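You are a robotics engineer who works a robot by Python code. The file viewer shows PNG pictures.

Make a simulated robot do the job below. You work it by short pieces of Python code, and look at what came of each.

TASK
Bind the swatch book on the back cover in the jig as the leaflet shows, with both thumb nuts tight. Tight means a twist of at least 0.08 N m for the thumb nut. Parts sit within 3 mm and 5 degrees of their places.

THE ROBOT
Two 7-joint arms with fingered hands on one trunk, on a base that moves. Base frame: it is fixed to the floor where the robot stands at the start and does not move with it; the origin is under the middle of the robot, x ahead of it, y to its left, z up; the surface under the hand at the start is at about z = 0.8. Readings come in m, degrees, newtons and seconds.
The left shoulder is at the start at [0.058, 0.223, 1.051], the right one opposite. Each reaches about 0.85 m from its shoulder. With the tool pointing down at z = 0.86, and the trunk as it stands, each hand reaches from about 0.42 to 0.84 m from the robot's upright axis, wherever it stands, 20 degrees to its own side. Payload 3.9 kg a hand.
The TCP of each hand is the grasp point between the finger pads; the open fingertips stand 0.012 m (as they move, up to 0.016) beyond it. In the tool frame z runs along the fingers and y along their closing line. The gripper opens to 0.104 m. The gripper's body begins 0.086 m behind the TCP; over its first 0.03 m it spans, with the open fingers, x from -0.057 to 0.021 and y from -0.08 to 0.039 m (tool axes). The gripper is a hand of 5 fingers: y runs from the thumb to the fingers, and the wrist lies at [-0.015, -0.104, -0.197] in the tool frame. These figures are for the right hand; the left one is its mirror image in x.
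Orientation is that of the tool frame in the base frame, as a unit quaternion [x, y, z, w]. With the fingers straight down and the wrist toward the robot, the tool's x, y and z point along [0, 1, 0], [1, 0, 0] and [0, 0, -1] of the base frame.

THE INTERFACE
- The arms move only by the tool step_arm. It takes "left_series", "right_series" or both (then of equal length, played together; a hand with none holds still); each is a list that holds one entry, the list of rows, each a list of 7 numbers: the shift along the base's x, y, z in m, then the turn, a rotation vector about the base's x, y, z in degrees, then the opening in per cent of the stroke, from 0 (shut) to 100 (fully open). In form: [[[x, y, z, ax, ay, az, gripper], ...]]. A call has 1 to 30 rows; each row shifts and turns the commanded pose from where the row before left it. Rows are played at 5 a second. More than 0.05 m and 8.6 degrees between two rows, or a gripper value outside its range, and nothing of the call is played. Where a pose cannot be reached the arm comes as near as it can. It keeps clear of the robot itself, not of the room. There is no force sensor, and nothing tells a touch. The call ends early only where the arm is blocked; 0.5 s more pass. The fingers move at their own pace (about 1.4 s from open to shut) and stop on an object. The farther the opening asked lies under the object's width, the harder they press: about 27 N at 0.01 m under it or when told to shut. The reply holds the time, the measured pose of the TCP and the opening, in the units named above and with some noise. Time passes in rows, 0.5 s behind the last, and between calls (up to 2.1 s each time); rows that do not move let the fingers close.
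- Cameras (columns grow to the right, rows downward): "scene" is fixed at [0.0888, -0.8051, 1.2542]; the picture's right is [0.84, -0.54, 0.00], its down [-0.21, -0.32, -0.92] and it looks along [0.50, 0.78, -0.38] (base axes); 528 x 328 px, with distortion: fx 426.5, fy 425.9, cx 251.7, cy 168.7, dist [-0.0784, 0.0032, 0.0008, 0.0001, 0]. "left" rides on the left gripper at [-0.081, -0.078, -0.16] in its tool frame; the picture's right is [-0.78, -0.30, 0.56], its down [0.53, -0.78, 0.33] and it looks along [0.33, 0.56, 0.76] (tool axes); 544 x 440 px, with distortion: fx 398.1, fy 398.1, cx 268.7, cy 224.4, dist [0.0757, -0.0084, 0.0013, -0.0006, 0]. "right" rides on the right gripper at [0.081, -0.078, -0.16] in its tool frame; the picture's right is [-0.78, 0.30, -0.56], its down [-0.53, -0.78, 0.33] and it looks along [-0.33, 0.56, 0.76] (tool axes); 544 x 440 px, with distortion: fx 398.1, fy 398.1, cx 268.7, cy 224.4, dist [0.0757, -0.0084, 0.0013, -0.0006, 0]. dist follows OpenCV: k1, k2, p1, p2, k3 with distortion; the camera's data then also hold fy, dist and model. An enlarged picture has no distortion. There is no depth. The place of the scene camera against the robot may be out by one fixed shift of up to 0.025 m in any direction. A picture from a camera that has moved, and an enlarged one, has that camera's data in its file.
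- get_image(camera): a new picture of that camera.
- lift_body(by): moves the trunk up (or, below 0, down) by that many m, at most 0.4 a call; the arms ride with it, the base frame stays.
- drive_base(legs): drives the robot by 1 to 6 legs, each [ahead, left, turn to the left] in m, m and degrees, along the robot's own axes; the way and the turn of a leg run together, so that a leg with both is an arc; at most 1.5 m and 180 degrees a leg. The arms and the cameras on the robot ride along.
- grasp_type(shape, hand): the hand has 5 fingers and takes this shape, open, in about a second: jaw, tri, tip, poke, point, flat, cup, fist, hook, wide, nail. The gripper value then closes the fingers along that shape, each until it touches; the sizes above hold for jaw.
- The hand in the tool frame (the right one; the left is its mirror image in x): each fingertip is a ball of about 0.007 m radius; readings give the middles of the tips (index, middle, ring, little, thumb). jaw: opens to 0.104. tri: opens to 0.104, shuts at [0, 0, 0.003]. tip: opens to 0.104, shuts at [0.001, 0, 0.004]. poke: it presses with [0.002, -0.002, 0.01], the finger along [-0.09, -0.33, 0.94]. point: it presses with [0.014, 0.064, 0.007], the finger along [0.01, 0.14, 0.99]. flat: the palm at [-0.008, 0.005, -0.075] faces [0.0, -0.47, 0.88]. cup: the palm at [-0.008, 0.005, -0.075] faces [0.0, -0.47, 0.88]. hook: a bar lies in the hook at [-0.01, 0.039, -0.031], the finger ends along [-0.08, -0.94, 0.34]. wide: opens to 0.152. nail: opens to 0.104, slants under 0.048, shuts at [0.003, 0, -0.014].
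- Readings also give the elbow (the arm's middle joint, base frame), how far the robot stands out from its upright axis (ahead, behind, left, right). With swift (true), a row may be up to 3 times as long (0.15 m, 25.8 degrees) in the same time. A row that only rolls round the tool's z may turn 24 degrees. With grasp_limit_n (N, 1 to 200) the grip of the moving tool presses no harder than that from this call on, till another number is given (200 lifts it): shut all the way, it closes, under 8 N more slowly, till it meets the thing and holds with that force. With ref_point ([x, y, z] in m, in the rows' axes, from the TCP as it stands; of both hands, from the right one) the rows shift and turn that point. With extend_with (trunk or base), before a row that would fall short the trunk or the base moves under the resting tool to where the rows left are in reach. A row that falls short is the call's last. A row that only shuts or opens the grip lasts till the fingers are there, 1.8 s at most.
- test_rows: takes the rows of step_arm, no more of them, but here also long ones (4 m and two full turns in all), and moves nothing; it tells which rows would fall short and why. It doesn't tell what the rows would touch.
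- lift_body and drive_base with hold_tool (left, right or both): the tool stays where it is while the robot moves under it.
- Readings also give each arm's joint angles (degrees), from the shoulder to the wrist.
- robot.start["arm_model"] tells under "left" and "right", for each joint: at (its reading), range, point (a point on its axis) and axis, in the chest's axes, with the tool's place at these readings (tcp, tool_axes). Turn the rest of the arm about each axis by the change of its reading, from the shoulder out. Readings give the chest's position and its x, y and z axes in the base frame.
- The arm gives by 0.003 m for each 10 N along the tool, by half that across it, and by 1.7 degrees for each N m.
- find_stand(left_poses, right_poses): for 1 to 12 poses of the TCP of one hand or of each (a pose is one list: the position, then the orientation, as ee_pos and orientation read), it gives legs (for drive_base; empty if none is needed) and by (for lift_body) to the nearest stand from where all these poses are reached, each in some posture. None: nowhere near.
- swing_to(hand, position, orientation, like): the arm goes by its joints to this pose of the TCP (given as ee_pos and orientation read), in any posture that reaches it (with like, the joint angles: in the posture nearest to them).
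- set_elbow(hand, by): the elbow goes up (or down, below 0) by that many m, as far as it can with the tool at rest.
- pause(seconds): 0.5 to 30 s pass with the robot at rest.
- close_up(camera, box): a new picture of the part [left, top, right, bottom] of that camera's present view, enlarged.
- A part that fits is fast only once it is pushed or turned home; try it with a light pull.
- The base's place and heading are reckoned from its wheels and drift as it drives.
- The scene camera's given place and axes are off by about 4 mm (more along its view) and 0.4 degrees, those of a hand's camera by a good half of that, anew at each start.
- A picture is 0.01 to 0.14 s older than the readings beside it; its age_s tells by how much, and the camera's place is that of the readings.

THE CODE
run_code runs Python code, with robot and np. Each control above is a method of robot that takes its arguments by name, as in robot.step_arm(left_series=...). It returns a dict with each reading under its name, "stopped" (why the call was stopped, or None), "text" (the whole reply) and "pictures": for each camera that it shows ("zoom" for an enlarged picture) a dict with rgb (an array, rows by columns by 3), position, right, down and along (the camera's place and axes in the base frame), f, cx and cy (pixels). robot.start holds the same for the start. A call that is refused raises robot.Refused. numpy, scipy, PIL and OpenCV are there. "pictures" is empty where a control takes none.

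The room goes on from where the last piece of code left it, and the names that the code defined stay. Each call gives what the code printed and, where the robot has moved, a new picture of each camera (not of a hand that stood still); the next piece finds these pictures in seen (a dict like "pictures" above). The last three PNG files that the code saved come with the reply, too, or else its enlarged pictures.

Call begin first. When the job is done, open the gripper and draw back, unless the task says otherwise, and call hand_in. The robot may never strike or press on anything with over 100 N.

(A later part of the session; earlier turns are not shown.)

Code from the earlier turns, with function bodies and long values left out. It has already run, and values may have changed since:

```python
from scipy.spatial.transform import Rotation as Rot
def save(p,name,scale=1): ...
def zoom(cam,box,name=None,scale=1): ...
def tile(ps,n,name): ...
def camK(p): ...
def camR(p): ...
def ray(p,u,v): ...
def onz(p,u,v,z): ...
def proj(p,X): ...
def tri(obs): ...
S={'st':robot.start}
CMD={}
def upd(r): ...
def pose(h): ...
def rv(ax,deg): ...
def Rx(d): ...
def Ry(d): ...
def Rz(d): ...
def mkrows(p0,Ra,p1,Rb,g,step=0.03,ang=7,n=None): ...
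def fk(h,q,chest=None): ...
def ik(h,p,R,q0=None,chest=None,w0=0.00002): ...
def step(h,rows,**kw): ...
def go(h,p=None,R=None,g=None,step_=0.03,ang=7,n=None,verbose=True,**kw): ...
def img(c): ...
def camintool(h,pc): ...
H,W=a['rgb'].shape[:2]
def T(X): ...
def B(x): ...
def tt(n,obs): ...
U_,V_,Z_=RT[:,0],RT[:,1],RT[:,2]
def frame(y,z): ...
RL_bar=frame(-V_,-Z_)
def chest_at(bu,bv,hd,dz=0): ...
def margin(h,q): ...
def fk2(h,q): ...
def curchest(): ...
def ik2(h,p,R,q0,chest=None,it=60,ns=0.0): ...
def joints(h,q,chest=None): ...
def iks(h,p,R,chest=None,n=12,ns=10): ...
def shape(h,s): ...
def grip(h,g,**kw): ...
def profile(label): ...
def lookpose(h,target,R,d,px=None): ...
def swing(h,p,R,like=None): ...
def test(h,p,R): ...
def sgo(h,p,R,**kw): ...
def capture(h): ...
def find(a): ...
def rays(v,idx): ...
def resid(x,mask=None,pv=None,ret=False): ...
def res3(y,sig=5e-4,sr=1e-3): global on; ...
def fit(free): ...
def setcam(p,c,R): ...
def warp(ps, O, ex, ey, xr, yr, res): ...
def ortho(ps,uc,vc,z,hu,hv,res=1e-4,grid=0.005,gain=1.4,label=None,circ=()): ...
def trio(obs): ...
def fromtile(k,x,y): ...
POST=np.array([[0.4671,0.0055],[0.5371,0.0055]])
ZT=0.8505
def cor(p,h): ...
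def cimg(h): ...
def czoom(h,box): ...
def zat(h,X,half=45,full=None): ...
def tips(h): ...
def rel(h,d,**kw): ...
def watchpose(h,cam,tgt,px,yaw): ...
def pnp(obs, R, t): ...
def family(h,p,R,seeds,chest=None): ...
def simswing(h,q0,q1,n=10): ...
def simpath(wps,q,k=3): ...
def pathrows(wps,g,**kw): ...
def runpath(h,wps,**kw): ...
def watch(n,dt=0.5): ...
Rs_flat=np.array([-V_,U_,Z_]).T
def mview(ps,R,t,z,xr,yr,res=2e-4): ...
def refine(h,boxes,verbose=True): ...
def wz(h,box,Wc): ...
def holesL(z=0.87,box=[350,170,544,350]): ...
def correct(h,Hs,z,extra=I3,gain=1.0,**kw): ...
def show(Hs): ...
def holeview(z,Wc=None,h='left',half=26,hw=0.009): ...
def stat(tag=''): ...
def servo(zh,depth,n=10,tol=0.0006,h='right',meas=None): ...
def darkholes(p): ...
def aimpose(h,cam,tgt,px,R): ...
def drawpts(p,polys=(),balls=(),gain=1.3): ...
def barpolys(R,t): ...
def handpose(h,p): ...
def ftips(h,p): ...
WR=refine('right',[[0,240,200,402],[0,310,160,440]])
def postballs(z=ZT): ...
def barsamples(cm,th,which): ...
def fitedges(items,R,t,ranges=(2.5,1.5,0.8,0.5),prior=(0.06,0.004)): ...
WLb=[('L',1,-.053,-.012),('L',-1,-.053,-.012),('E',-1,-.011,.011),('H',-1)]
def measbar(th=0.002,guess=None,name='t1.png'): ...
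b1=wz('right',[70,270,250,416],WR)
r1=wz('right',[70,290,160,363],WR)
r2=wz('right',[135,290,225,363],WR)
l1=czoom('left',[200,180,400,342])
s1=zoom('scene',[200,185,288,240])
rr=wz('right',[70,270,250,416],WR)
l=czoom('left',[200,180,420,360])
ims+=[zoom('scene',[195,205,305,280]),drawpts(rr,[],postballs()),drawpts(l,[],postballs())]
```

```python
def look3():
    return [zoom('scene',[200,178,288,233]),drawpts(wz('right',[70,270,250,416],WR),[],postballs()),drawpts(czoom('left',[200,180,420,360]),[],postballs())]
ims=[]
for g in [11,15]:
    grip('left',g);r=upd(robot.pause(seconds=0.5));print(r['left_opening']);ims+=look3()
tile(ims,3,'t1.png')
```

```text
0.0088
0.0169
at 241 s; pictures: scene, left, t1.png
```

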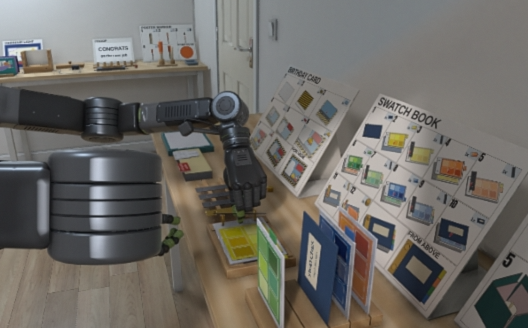

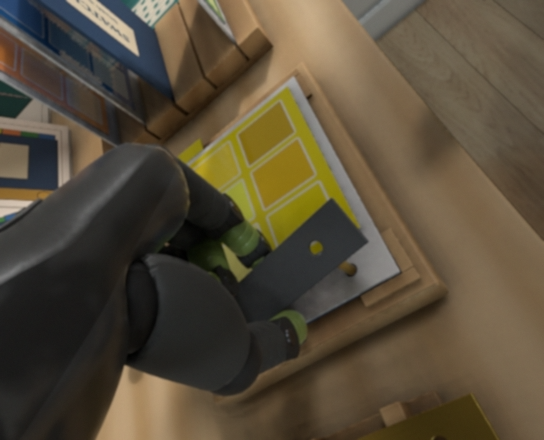

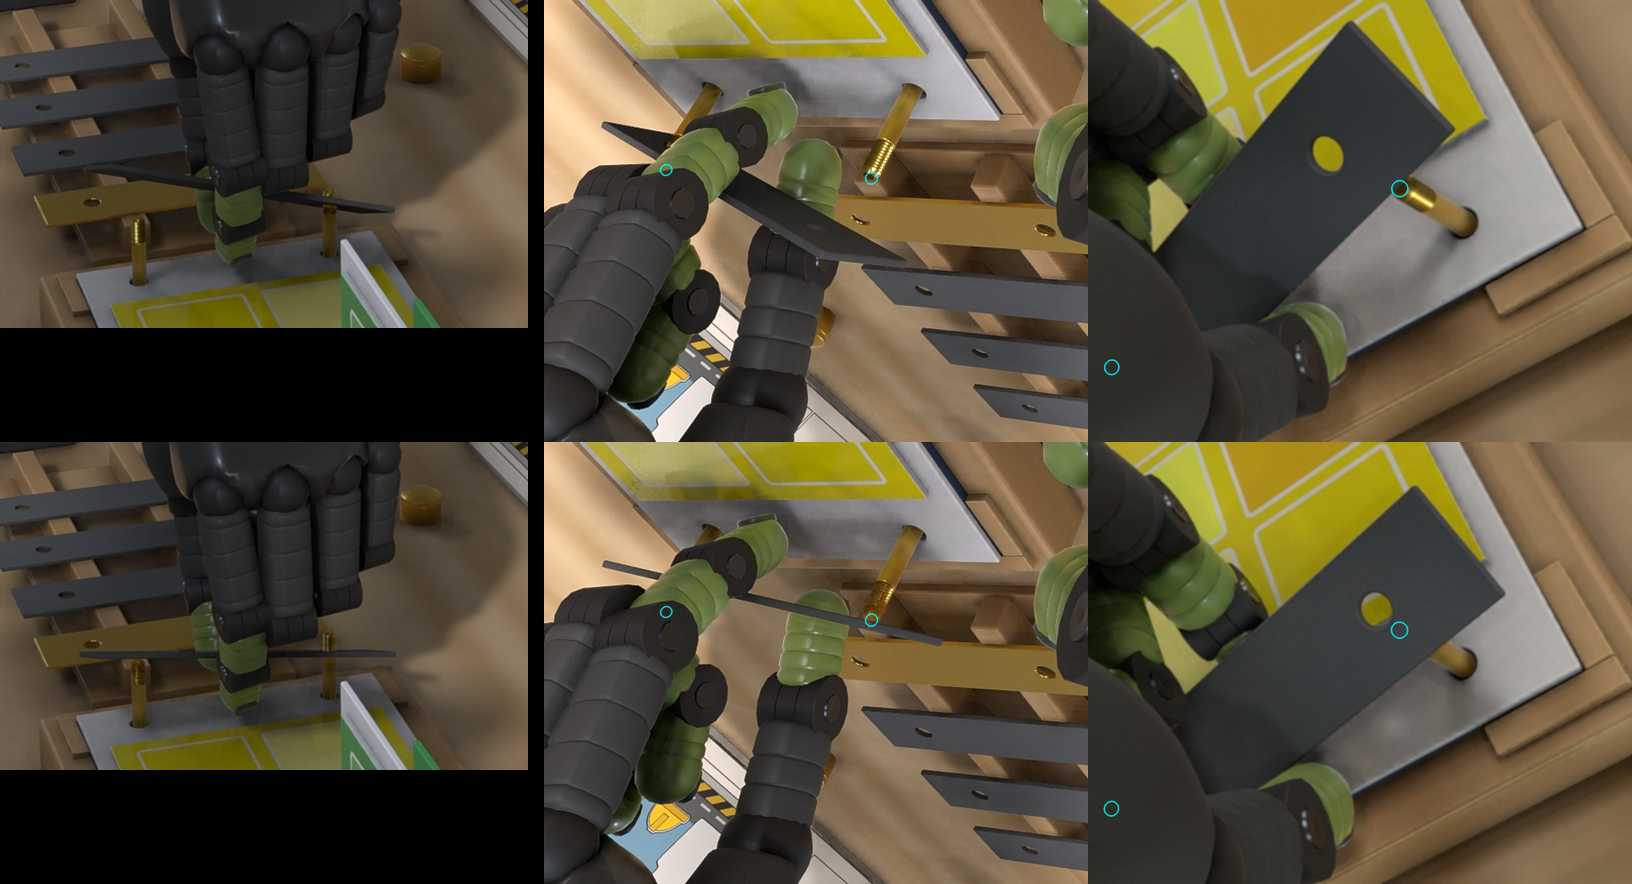

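```python
ims=[]
for k in range(2):
    rel('left',[0,0.001,0],verbose=False);r=upd(robot.pause(seconds=0.5));print(r['left_opening']);ims+=look3()
tile(ims,3,'t1.png')
```

```text
0.0169
0.0169
at 243 s; pictures: scene, t1.png
```

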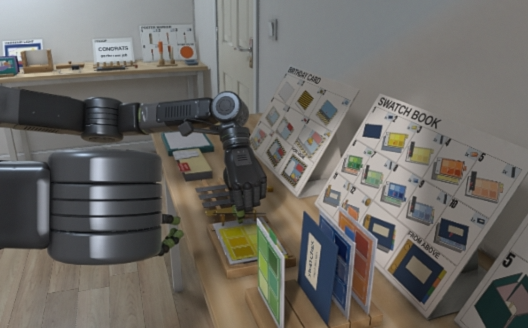

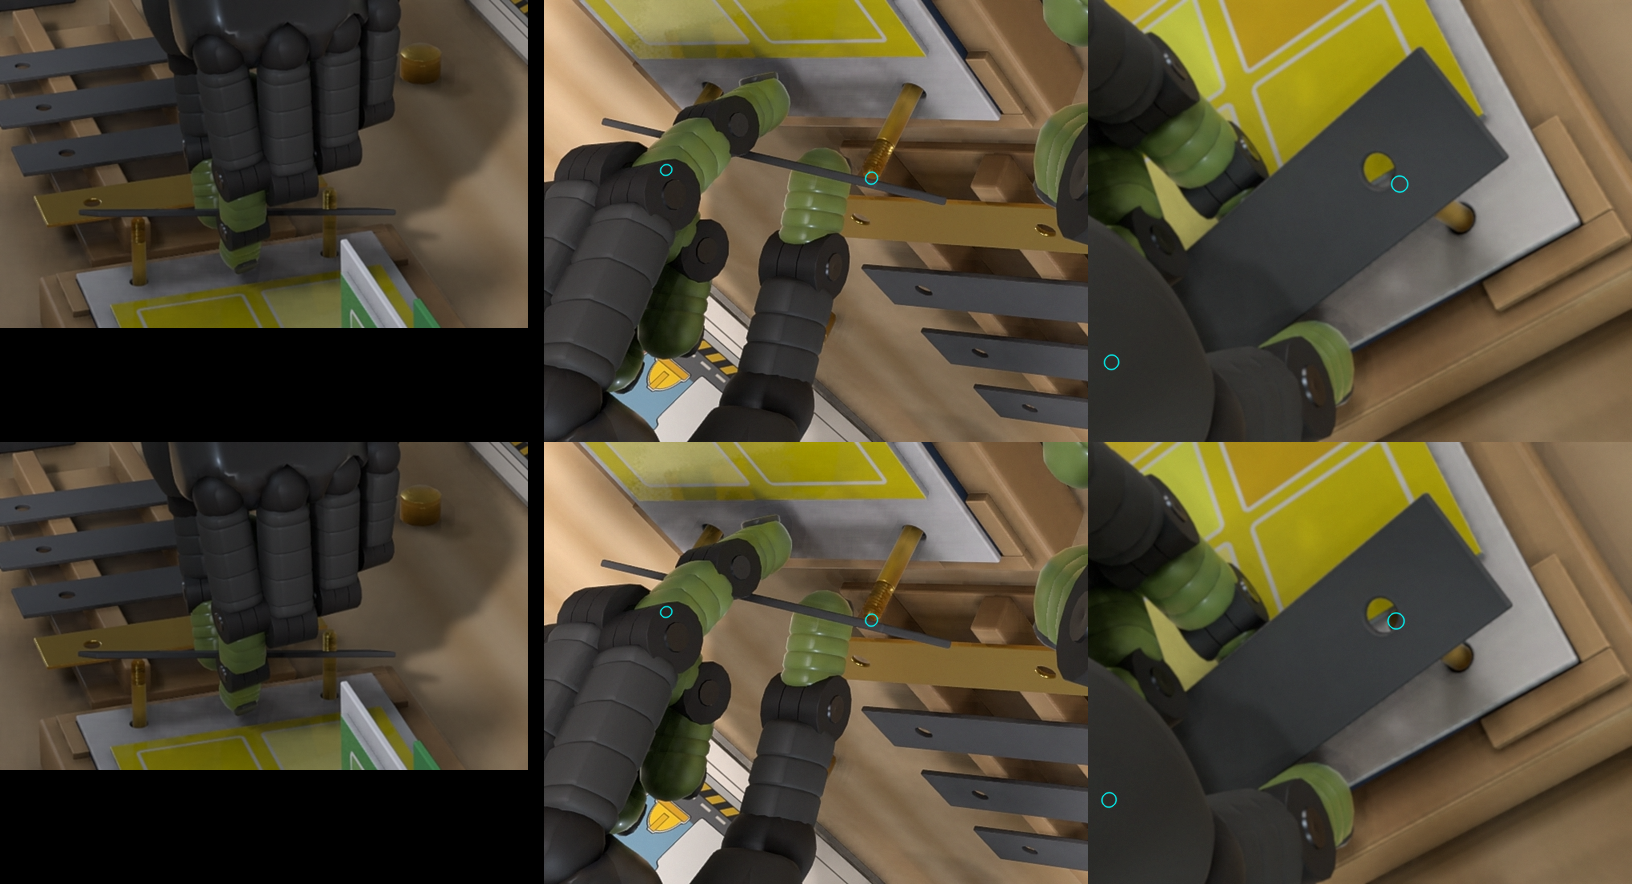

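```python
def look4():
    return [zoom('scene',[200,178,288,233]),drawpts(wz('right',[70,270,250,416],WR),[],postballs()),drawpts(zat('left',B([*POST[0],ZT])),[],postballs(),gain=1.6)]
ims=[]
rel('left',[0,0.0005,-0.0015],verbose=False);r=upd(robot.pause(seconds=0.5));print(r['left_opening']);ims+=look4()
rel('left',[0,0.0008,0],verbose=False);r=upd(robot.pause(seconds=0.5));print(r['left_opening']);ims+=look4()
tile(ims,3,'t1.png')
```

```text
0.0169
0.0169
at 245 s; pictures: scene, t1.png
```

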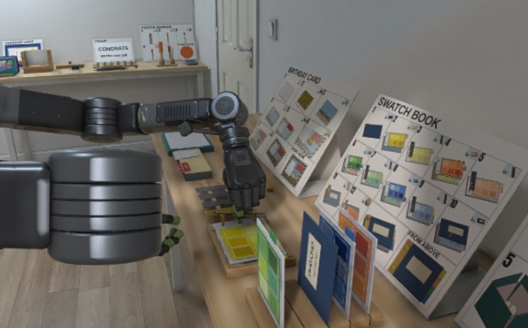

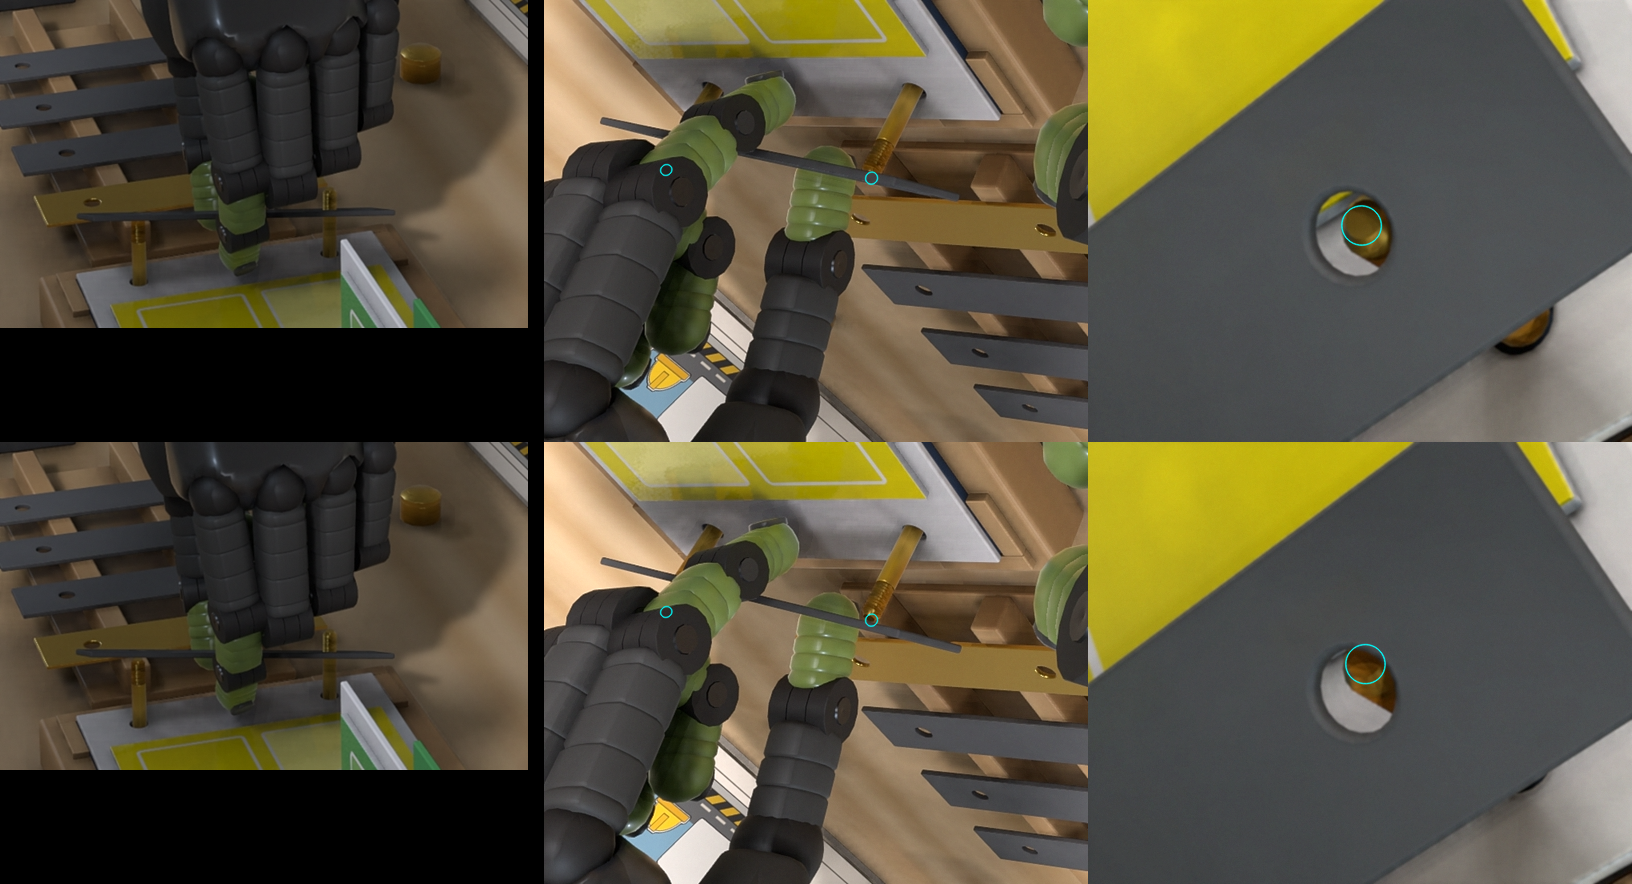

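```python
ims=[]
rel('left',[-0.001,-0.0006,0],verbose=False);r=upd(robot.pause(seconds=0.5));print(r['left_opening']);ims+=look4()
tile(ims,3,'t1.png')
```

```text
0.0169
at 246 s; pictures: scene, t1.png
```

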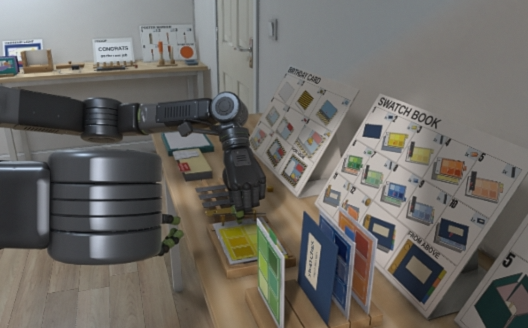

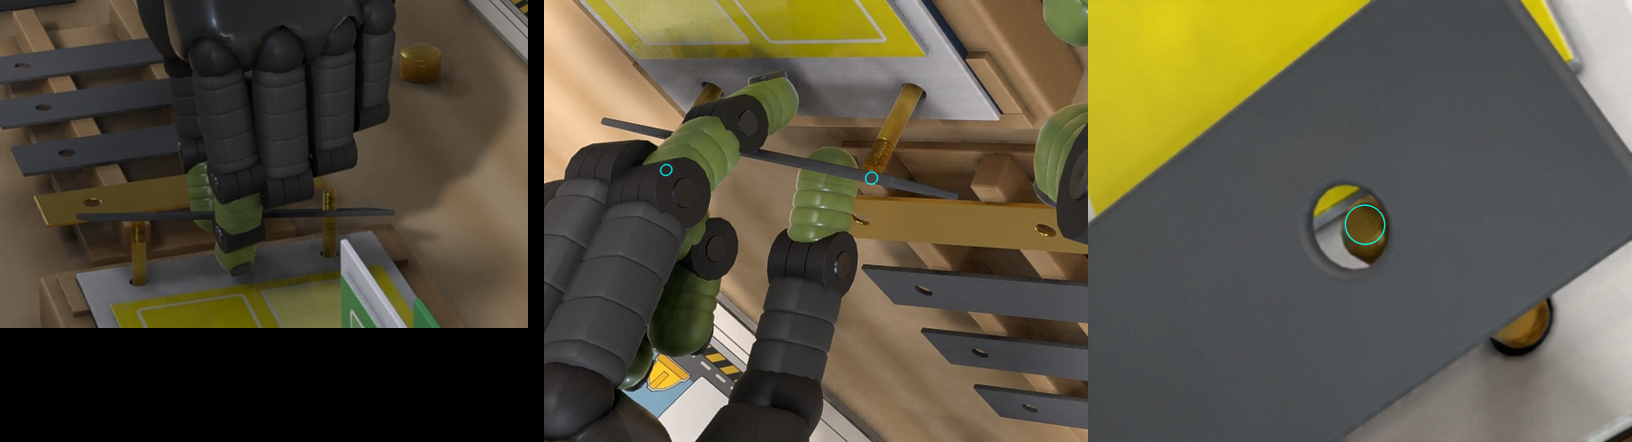

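```python
def turn(h,dR,piv,shift=(0,0,0),**kw):
    p,R=CMD[h];c=B(piv);return go(h,c+dR@(p-c)+B(shift),dR@R,**kw)
ims=[]
for k in range(2):
    turn('left',rv(U_,5),[0.502,0.0055,0.848],[-0.0003,0,0.0007],ang=1.7,verbose=False);r=upd(robot.pause(seconds=0.5));print(r['left_opening']);ims+=look4()
tile(ims,3,'t1.png')
```

```text
0.0169
0.0169
at 249 s; pictures: scene, left, t1.png
```

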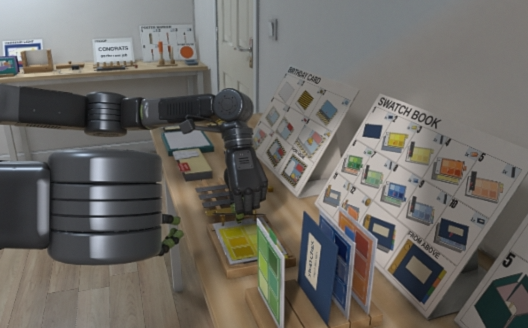

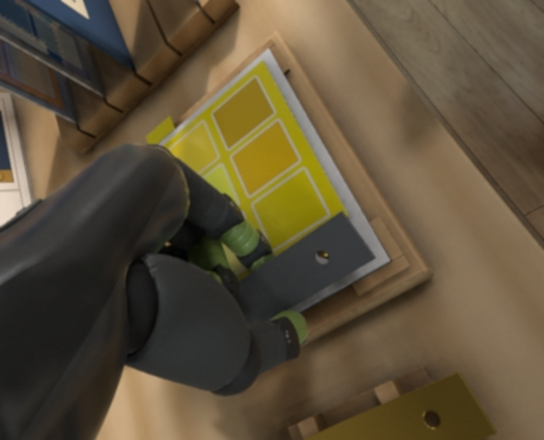

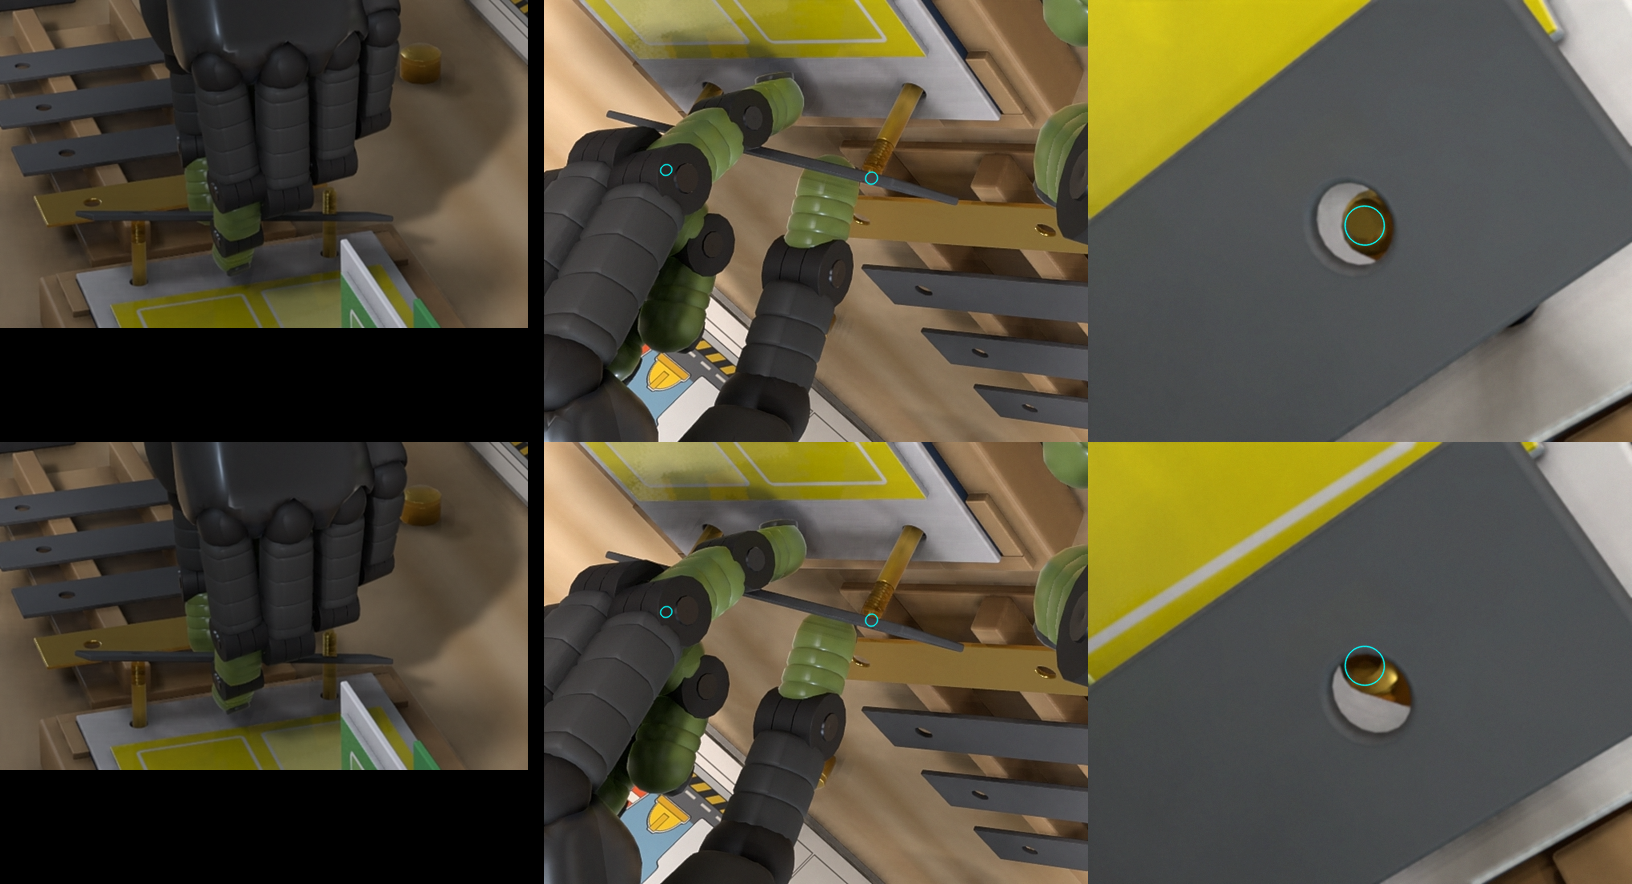

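```python
def fitnow(Rg_,tg_,ranges=(3,2,1.2,0.6),th=0.002):
    l=czoom('left',[200,180,420,360]);rr=wz('right',[70,270,250,416],WR)
    R,t,e=fitedges([(l,lambda c:barsamples(c,th,WLb)),(rr,lambda c:barsamples(c,th,[('L',1,-.052,0.0),('L',1,0.044,0.053),('L',-1,-.053,-.015),('L',-1,0.044,0.053)]))],Rg_,tg_,ranges=ranges,prior=(0.15,0.005))
    Hs=np.array([T(t+R@[0,y,-th/2]) for y in(-.035,.035)])
    tile([drawpts(l,barpolys(R,t),postballs()+[(x,0.007) for x in ftips('left',l)[[0,4]]]),drawpts(rr,barpolys(R,t),postballs()+[(x,0.007) for x in ftips('left',l)[[0,4]]])],2,'t1.png')
    print('fit',e,'rot',T(np.degrees(Rot.from_matrix(R@Rs_flat.T).as_rotvec())).round(1),'centre',T(t),'tips',T(ftips('left',l)[[0,4]]));show(Hs)
    return R,t
Rb,tb=fitnow(rv(V_,7)@rv(U_,-13)@Rs_flat,B([0.5025,0.0065,0.849]))
```

```text
fit (116, 0.155) rot [-21.9   7.8  -0.2] centre [0.5028 0.0068 0.8467] tips [[ 0.4975 -0.0041  0.837 ]
 [ 0.4995  0.0258  0.8432]]
err mm [[0.93, 1.91], [0.29, -0.08]] z [0.8504 0.8411]
at 249 s; pictures: t1.png
```

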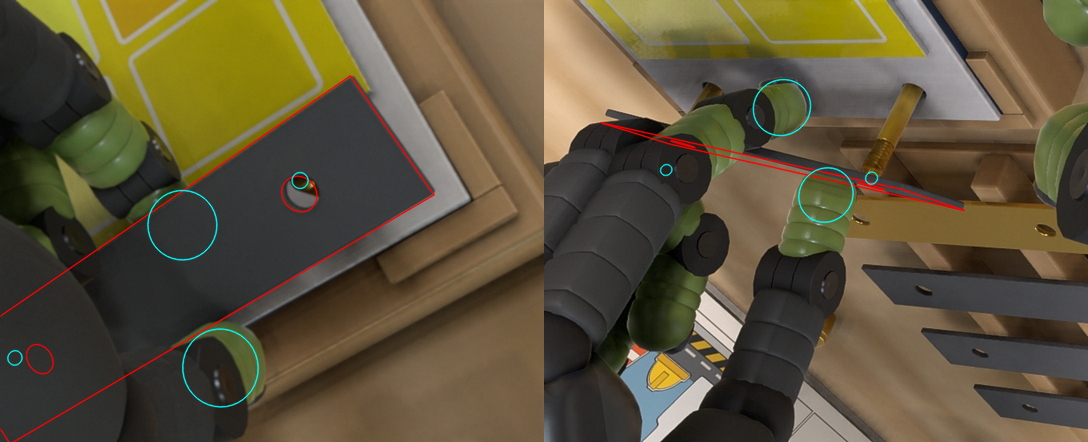

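```python
ims=[]
rel('left',[0.005,-0.0008,0],step_=0.0015,verbose=False);r=upd(robot.pause(seconds=0.5));ims+=look4()
rel('left',[0.005,0,0],step_=0.0015,verbose=False);r=upd(robot.pause(seconds=0.5));ims+=look4()
tile(ims,3,'t1.png')
```

```text
at 253 s; pictures: scene, left, t1.png
```

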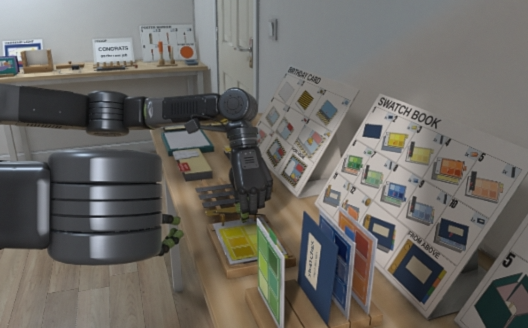

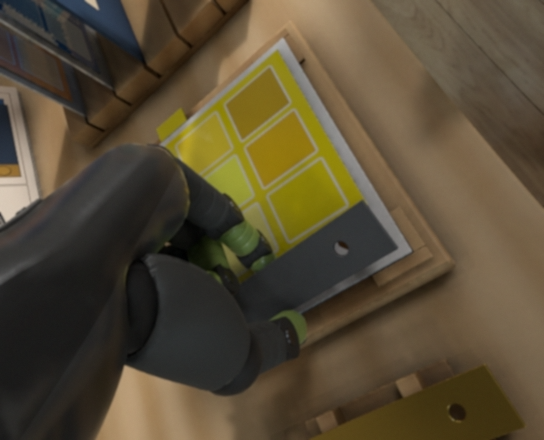

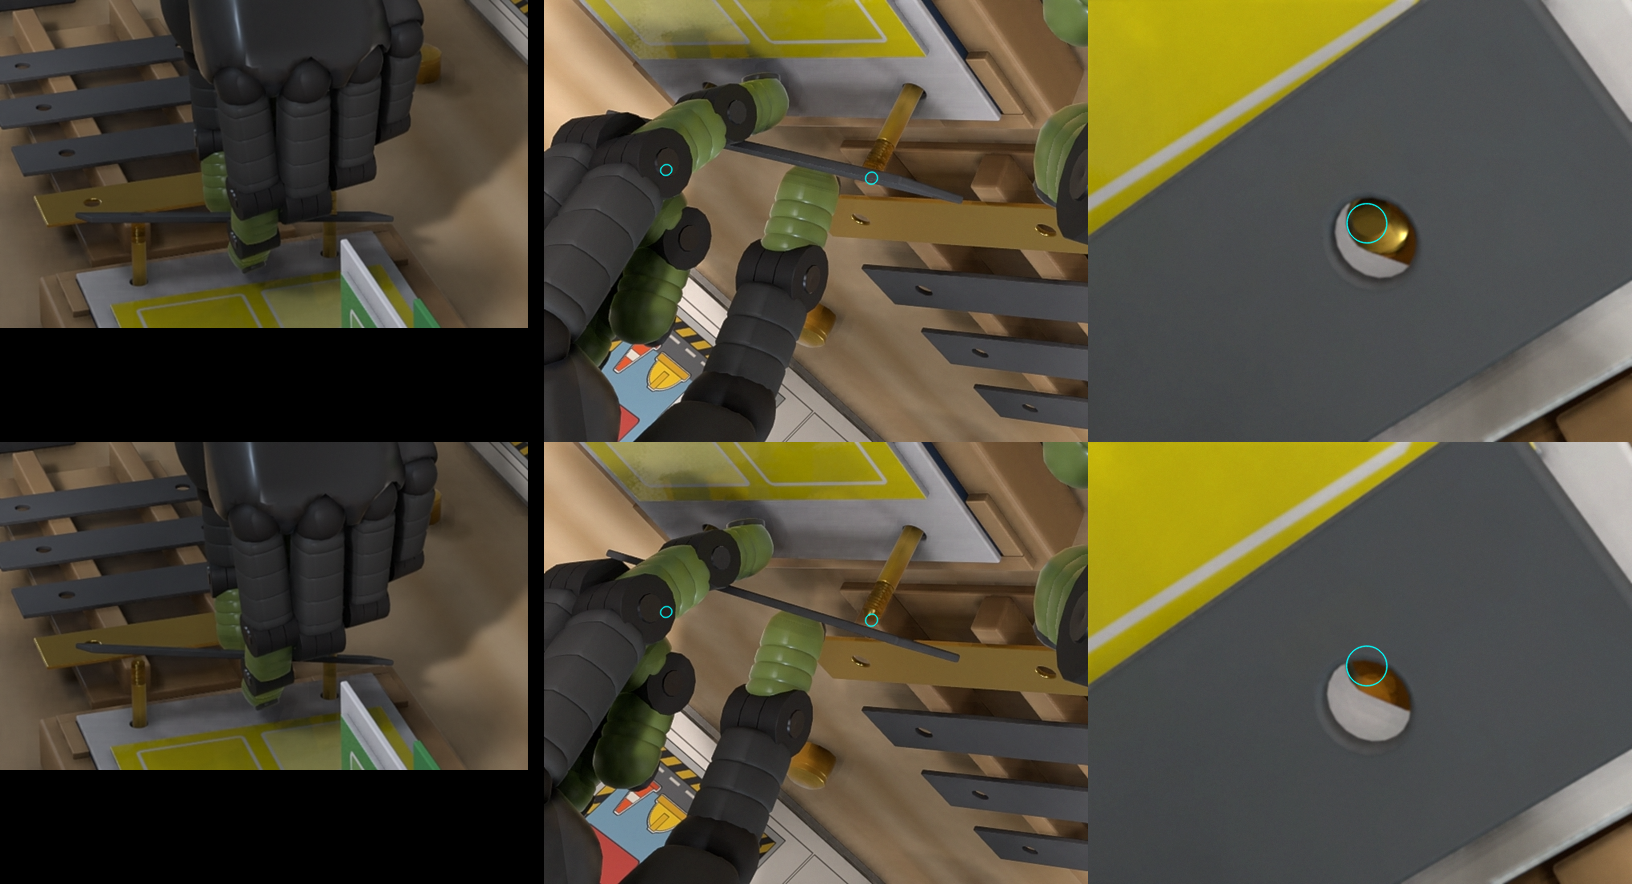

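```python
ims=[]
rel('left',[-0.0008,0,0],verbose=False)
turn('left',rv(V_,-4),[0.468,0.0065,0.853],[-0.0008,-0.0003,-0.0012],ang=1.3,verbose=False);r=upd(robot.pause(seconds=0.5));ims+=look4();print(r['left_opening'])
turn('left',rv(V_,-3),[0.467,0.0065,0.852],[-0.0004,0,-0.0005],ang=1.0,verbose=False);r=upd(robot.pause(seconds=0.5));ims+=look4();print(r['left_opening'])
tile(ims,3,'t1.png')
```

```text
0.0169
0.0169
at 257 s; pictures: scene, left, t1.png
```

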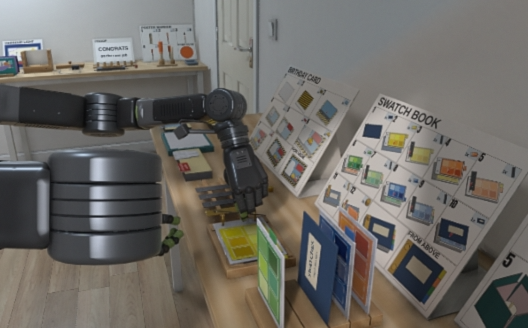

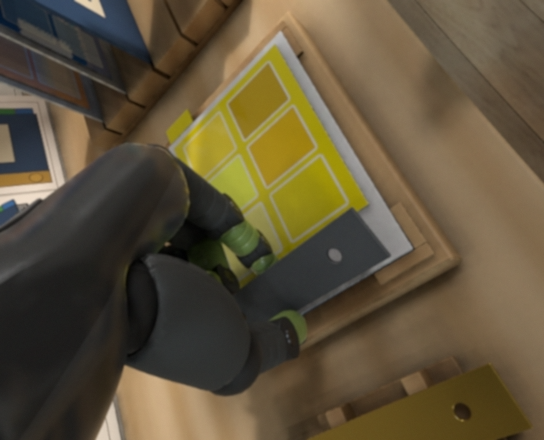

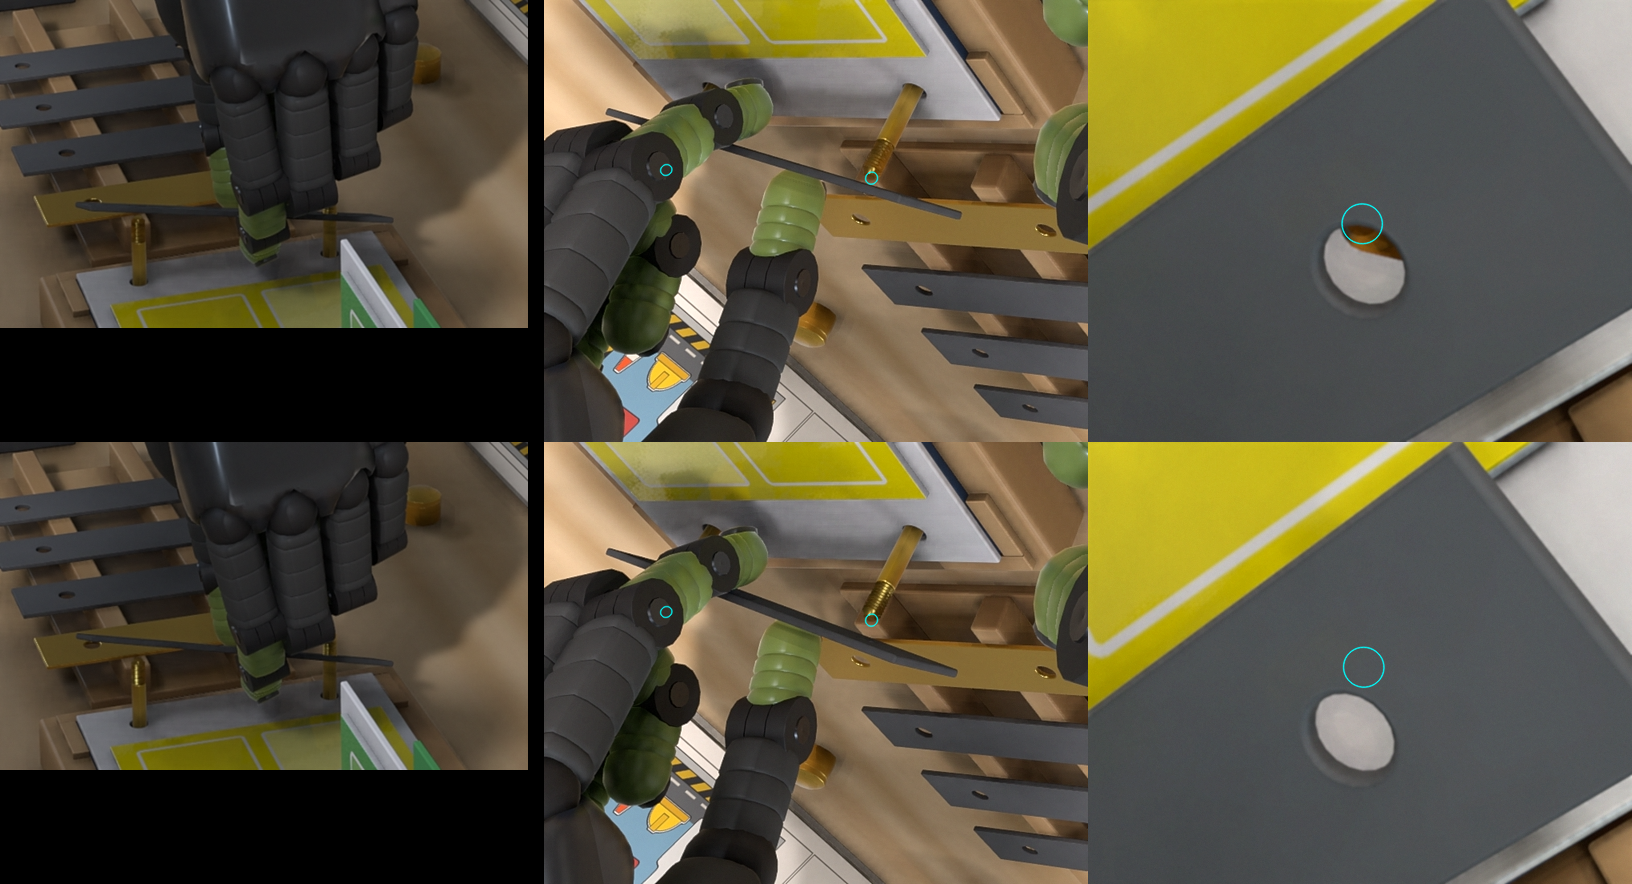

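```python
ims=[]
turn('left',rv(V_,7),[0.467,0.0065,0.852],[0.0005,-0.0005,0.0005],ang=1.5,verbose=False);r=upd(robot.pause(seconds=0.5));ims+=look4();print(T(CMD['left'][0]),T(np.degrees(Rot.from_matrix(CMD['left'][1]@RL_bar.T).as_rotvec())))
grip('left',19);r=upd(robot.pause(seconds=0.5));ims+=look4();print(r['left_opening'],tips('left')[[0,4]])
tile(ims,3,'t1.png')
```

```text
[0.5082 0.0082 0.8422] [10.      0.0122 -0.1397]
0.0208 [[ 0.5067 -0.0083  0.8355]
 [ 0.5065  0.026   0.8416]]
at 260 s; pictures: scene, left, t1.png
```

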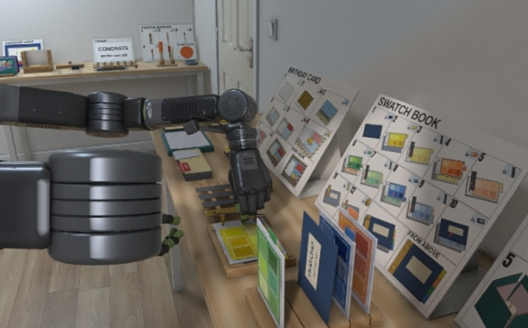

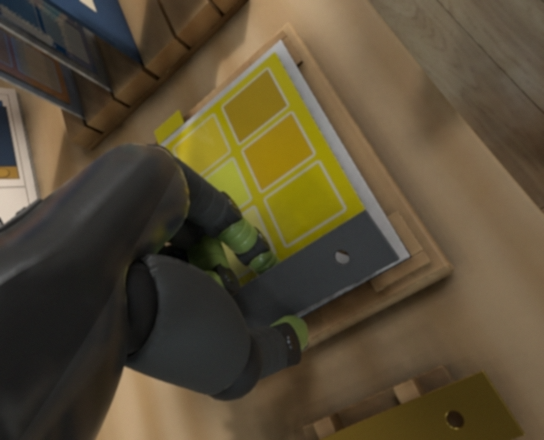

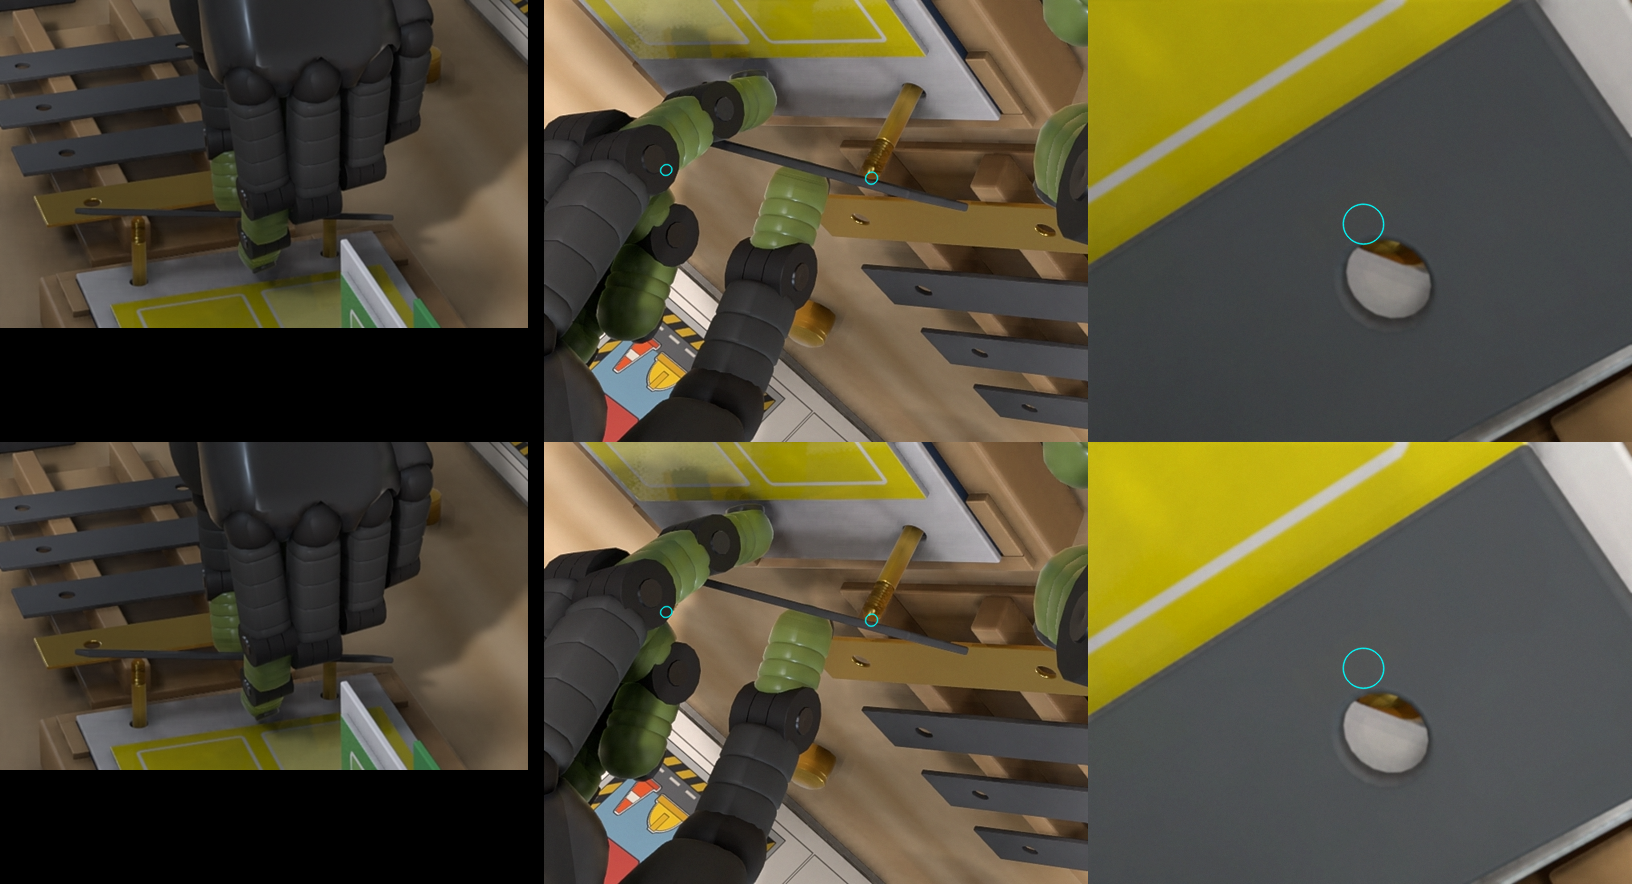

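```python
ims=[]
p,R=CMD['left']
go('left',p+R@[0,0.0032,0],R,g=26,n=2,verbose=False);r=upd(robot.pause(seconds=0.5));print(r['left_opening'],tips('left')[[0,4]])
ims+=look4()
p,R=CMD['left'];th=T(p+R@[0,-0.0205,0.003]);print(th)
turn('left',rv(U_,-12),th,ang=1.5,verbose=False);r=upd(robot.pause(seconds=0.5));print(r['left_opening'],tips('left')[[0,4]])
ims+=look4()
tile(ims,3,'t1.png')
```

```text
0.0252 [[ 0.5064 -0.0123  0.835 ]
 [ 0.5069  0.026   0.843 ]]
[0.5083 0.0258 0.8423]
0.0287 [[ 0.5073 -0.0153  0.8434]
 [ 0.5078  0.0268  0.8423]]
at 264 s; pictures: scene, left, t1.png
```

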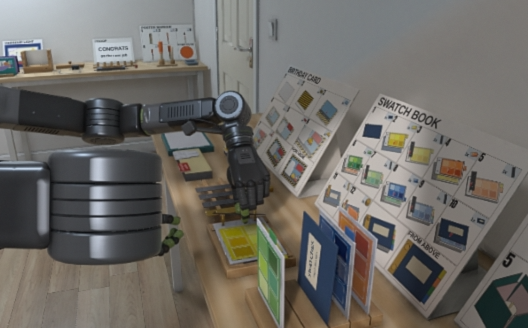

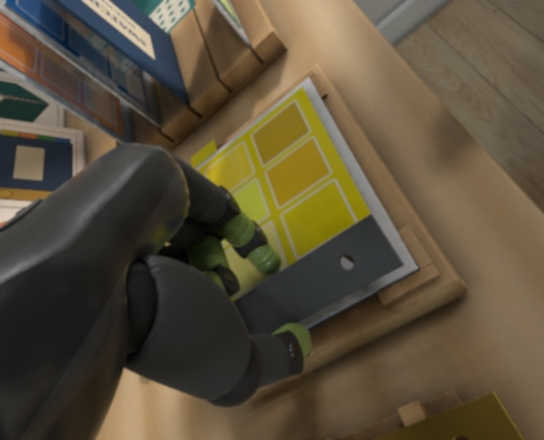

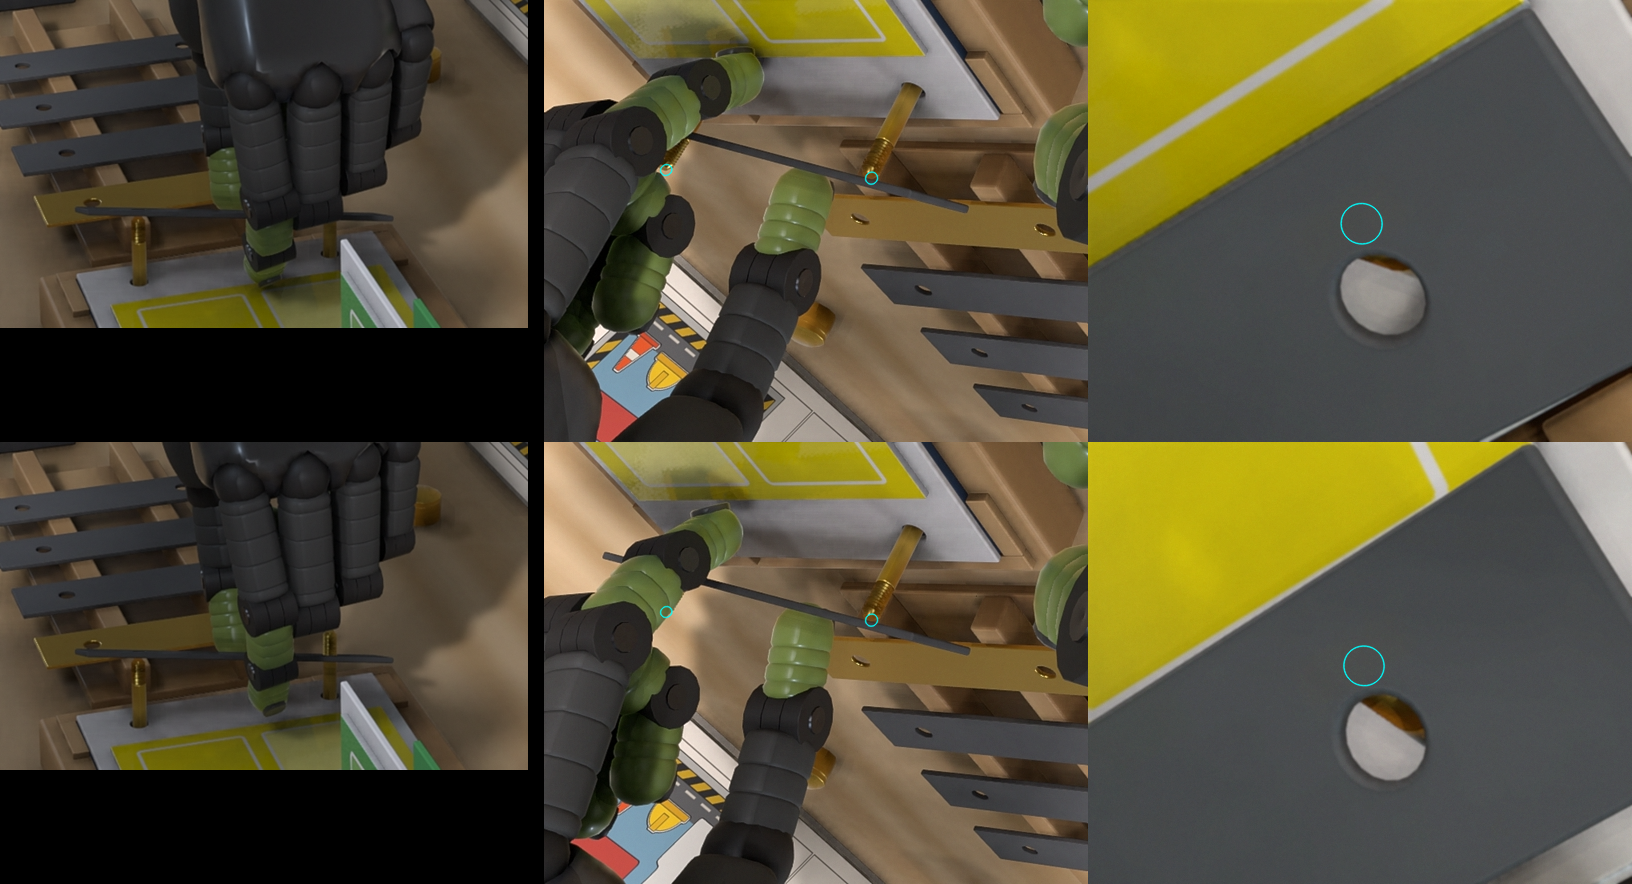

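```python
l=czoom('left',[220,195,440,373]);r1=wz('right',[75,280,165,353],WR);r2=wz('right',[145,290,235,363],WR)
tile([drawpts(l),drawpts(r1),drawpts(r2)],3,'t1.png')
```

```text
at 264 s; pictures: t1.png
```

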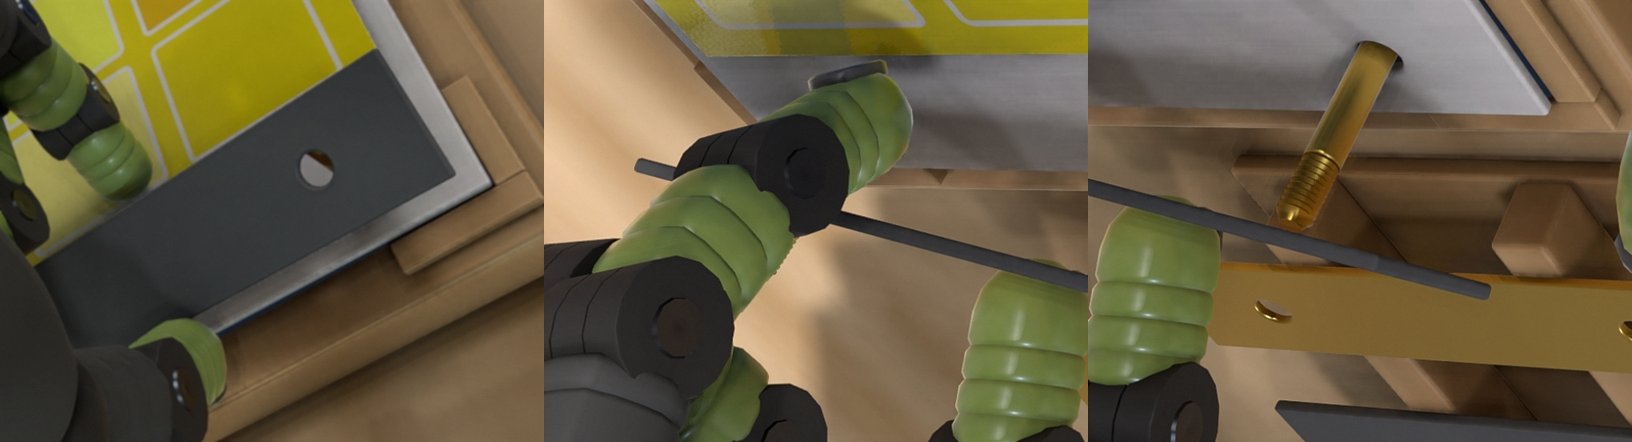

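```python
obs=[(l,(.012,-.055,0),(373,50)),(l,(-.012,-.055,0),(450,174)),(l,(0,-.035,0),(314,170)),(r1,(.012,.055,-.001),(637-W,165)),(r2,(.012,-.055,-.001),(1376-2*W,263)),(r2,(-.012,-.055,-.001),(1490-2*W,293))]
Rb,tb,e=pnp(obs,rv(V_,9)@rv(U_,-17)@Rs_flat,B([0.5025,0.008,0.847]));print(e,T(tb),T(Rb.T))
for y in [-.035,0,0.006,0.025,.035]: print(y,T(tb+Rb@[0,y,-.001]),'edges',T(tb+Rb@[.012,y,-.001]),T(tb+Rb@[-.012,y,-.001]))
print(T(ftips('left',l)[[0,4]]),T(CMD['left'][0]),T(handpose('left',l)[0]))
tile([drawpts(x,barpolys(Rb,tb),postballs()+[(x_,0.007) for x_ in ftips('left',l)[[0,4]]]) for x in (l,r1,r2)],3,'t1.png')
```

```text
[-1.5 -2.2  2.8  2.2 -1.9  0.2 -0.4 -0.3 -1.1 -0.8  1.8  0.5] [0.5033 0.0084 0.8454] [[-0.0097 -0.9108  0.4128]
 [ 0.9871 -0.0746 -0.1414]
 [ 0.1596  0.4061  0.8998]]
-0.035 [0.4686 0.0106 0.8494] edges [ 0.4685 -0.0004  0.8544] [0.4687 0.0215 0.8445]
0 [0.5032 0.0079 0.8445] edges [ 0.503  -0.003   0.8494] [0.5033 0.0189 0.8395]
0.006 [0.5091 0.0075 0.8436] edges [ 0.509  -0.0034  0.8486] [0.5092 0.0184 0.8387]
0.025 [0.5278 0.0061 0.8409] edges [ 0.5277 -0.0048  0.8459] [0.528 0.017 0.836]
0.035 [0.5377 0.0053 0.8395] edges [ 0.5376 -0.0056  0.8445] [0.5378 0.0163 0.8346]
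[[ 0.5078 -0.0159  0.8437]
 [ 0.5084  0.0262  0.8426]] [0.5082 0.0054 0.846 ] [0.5081 0.0055 0.8459]
at 264 s; pictures: t1.png
```

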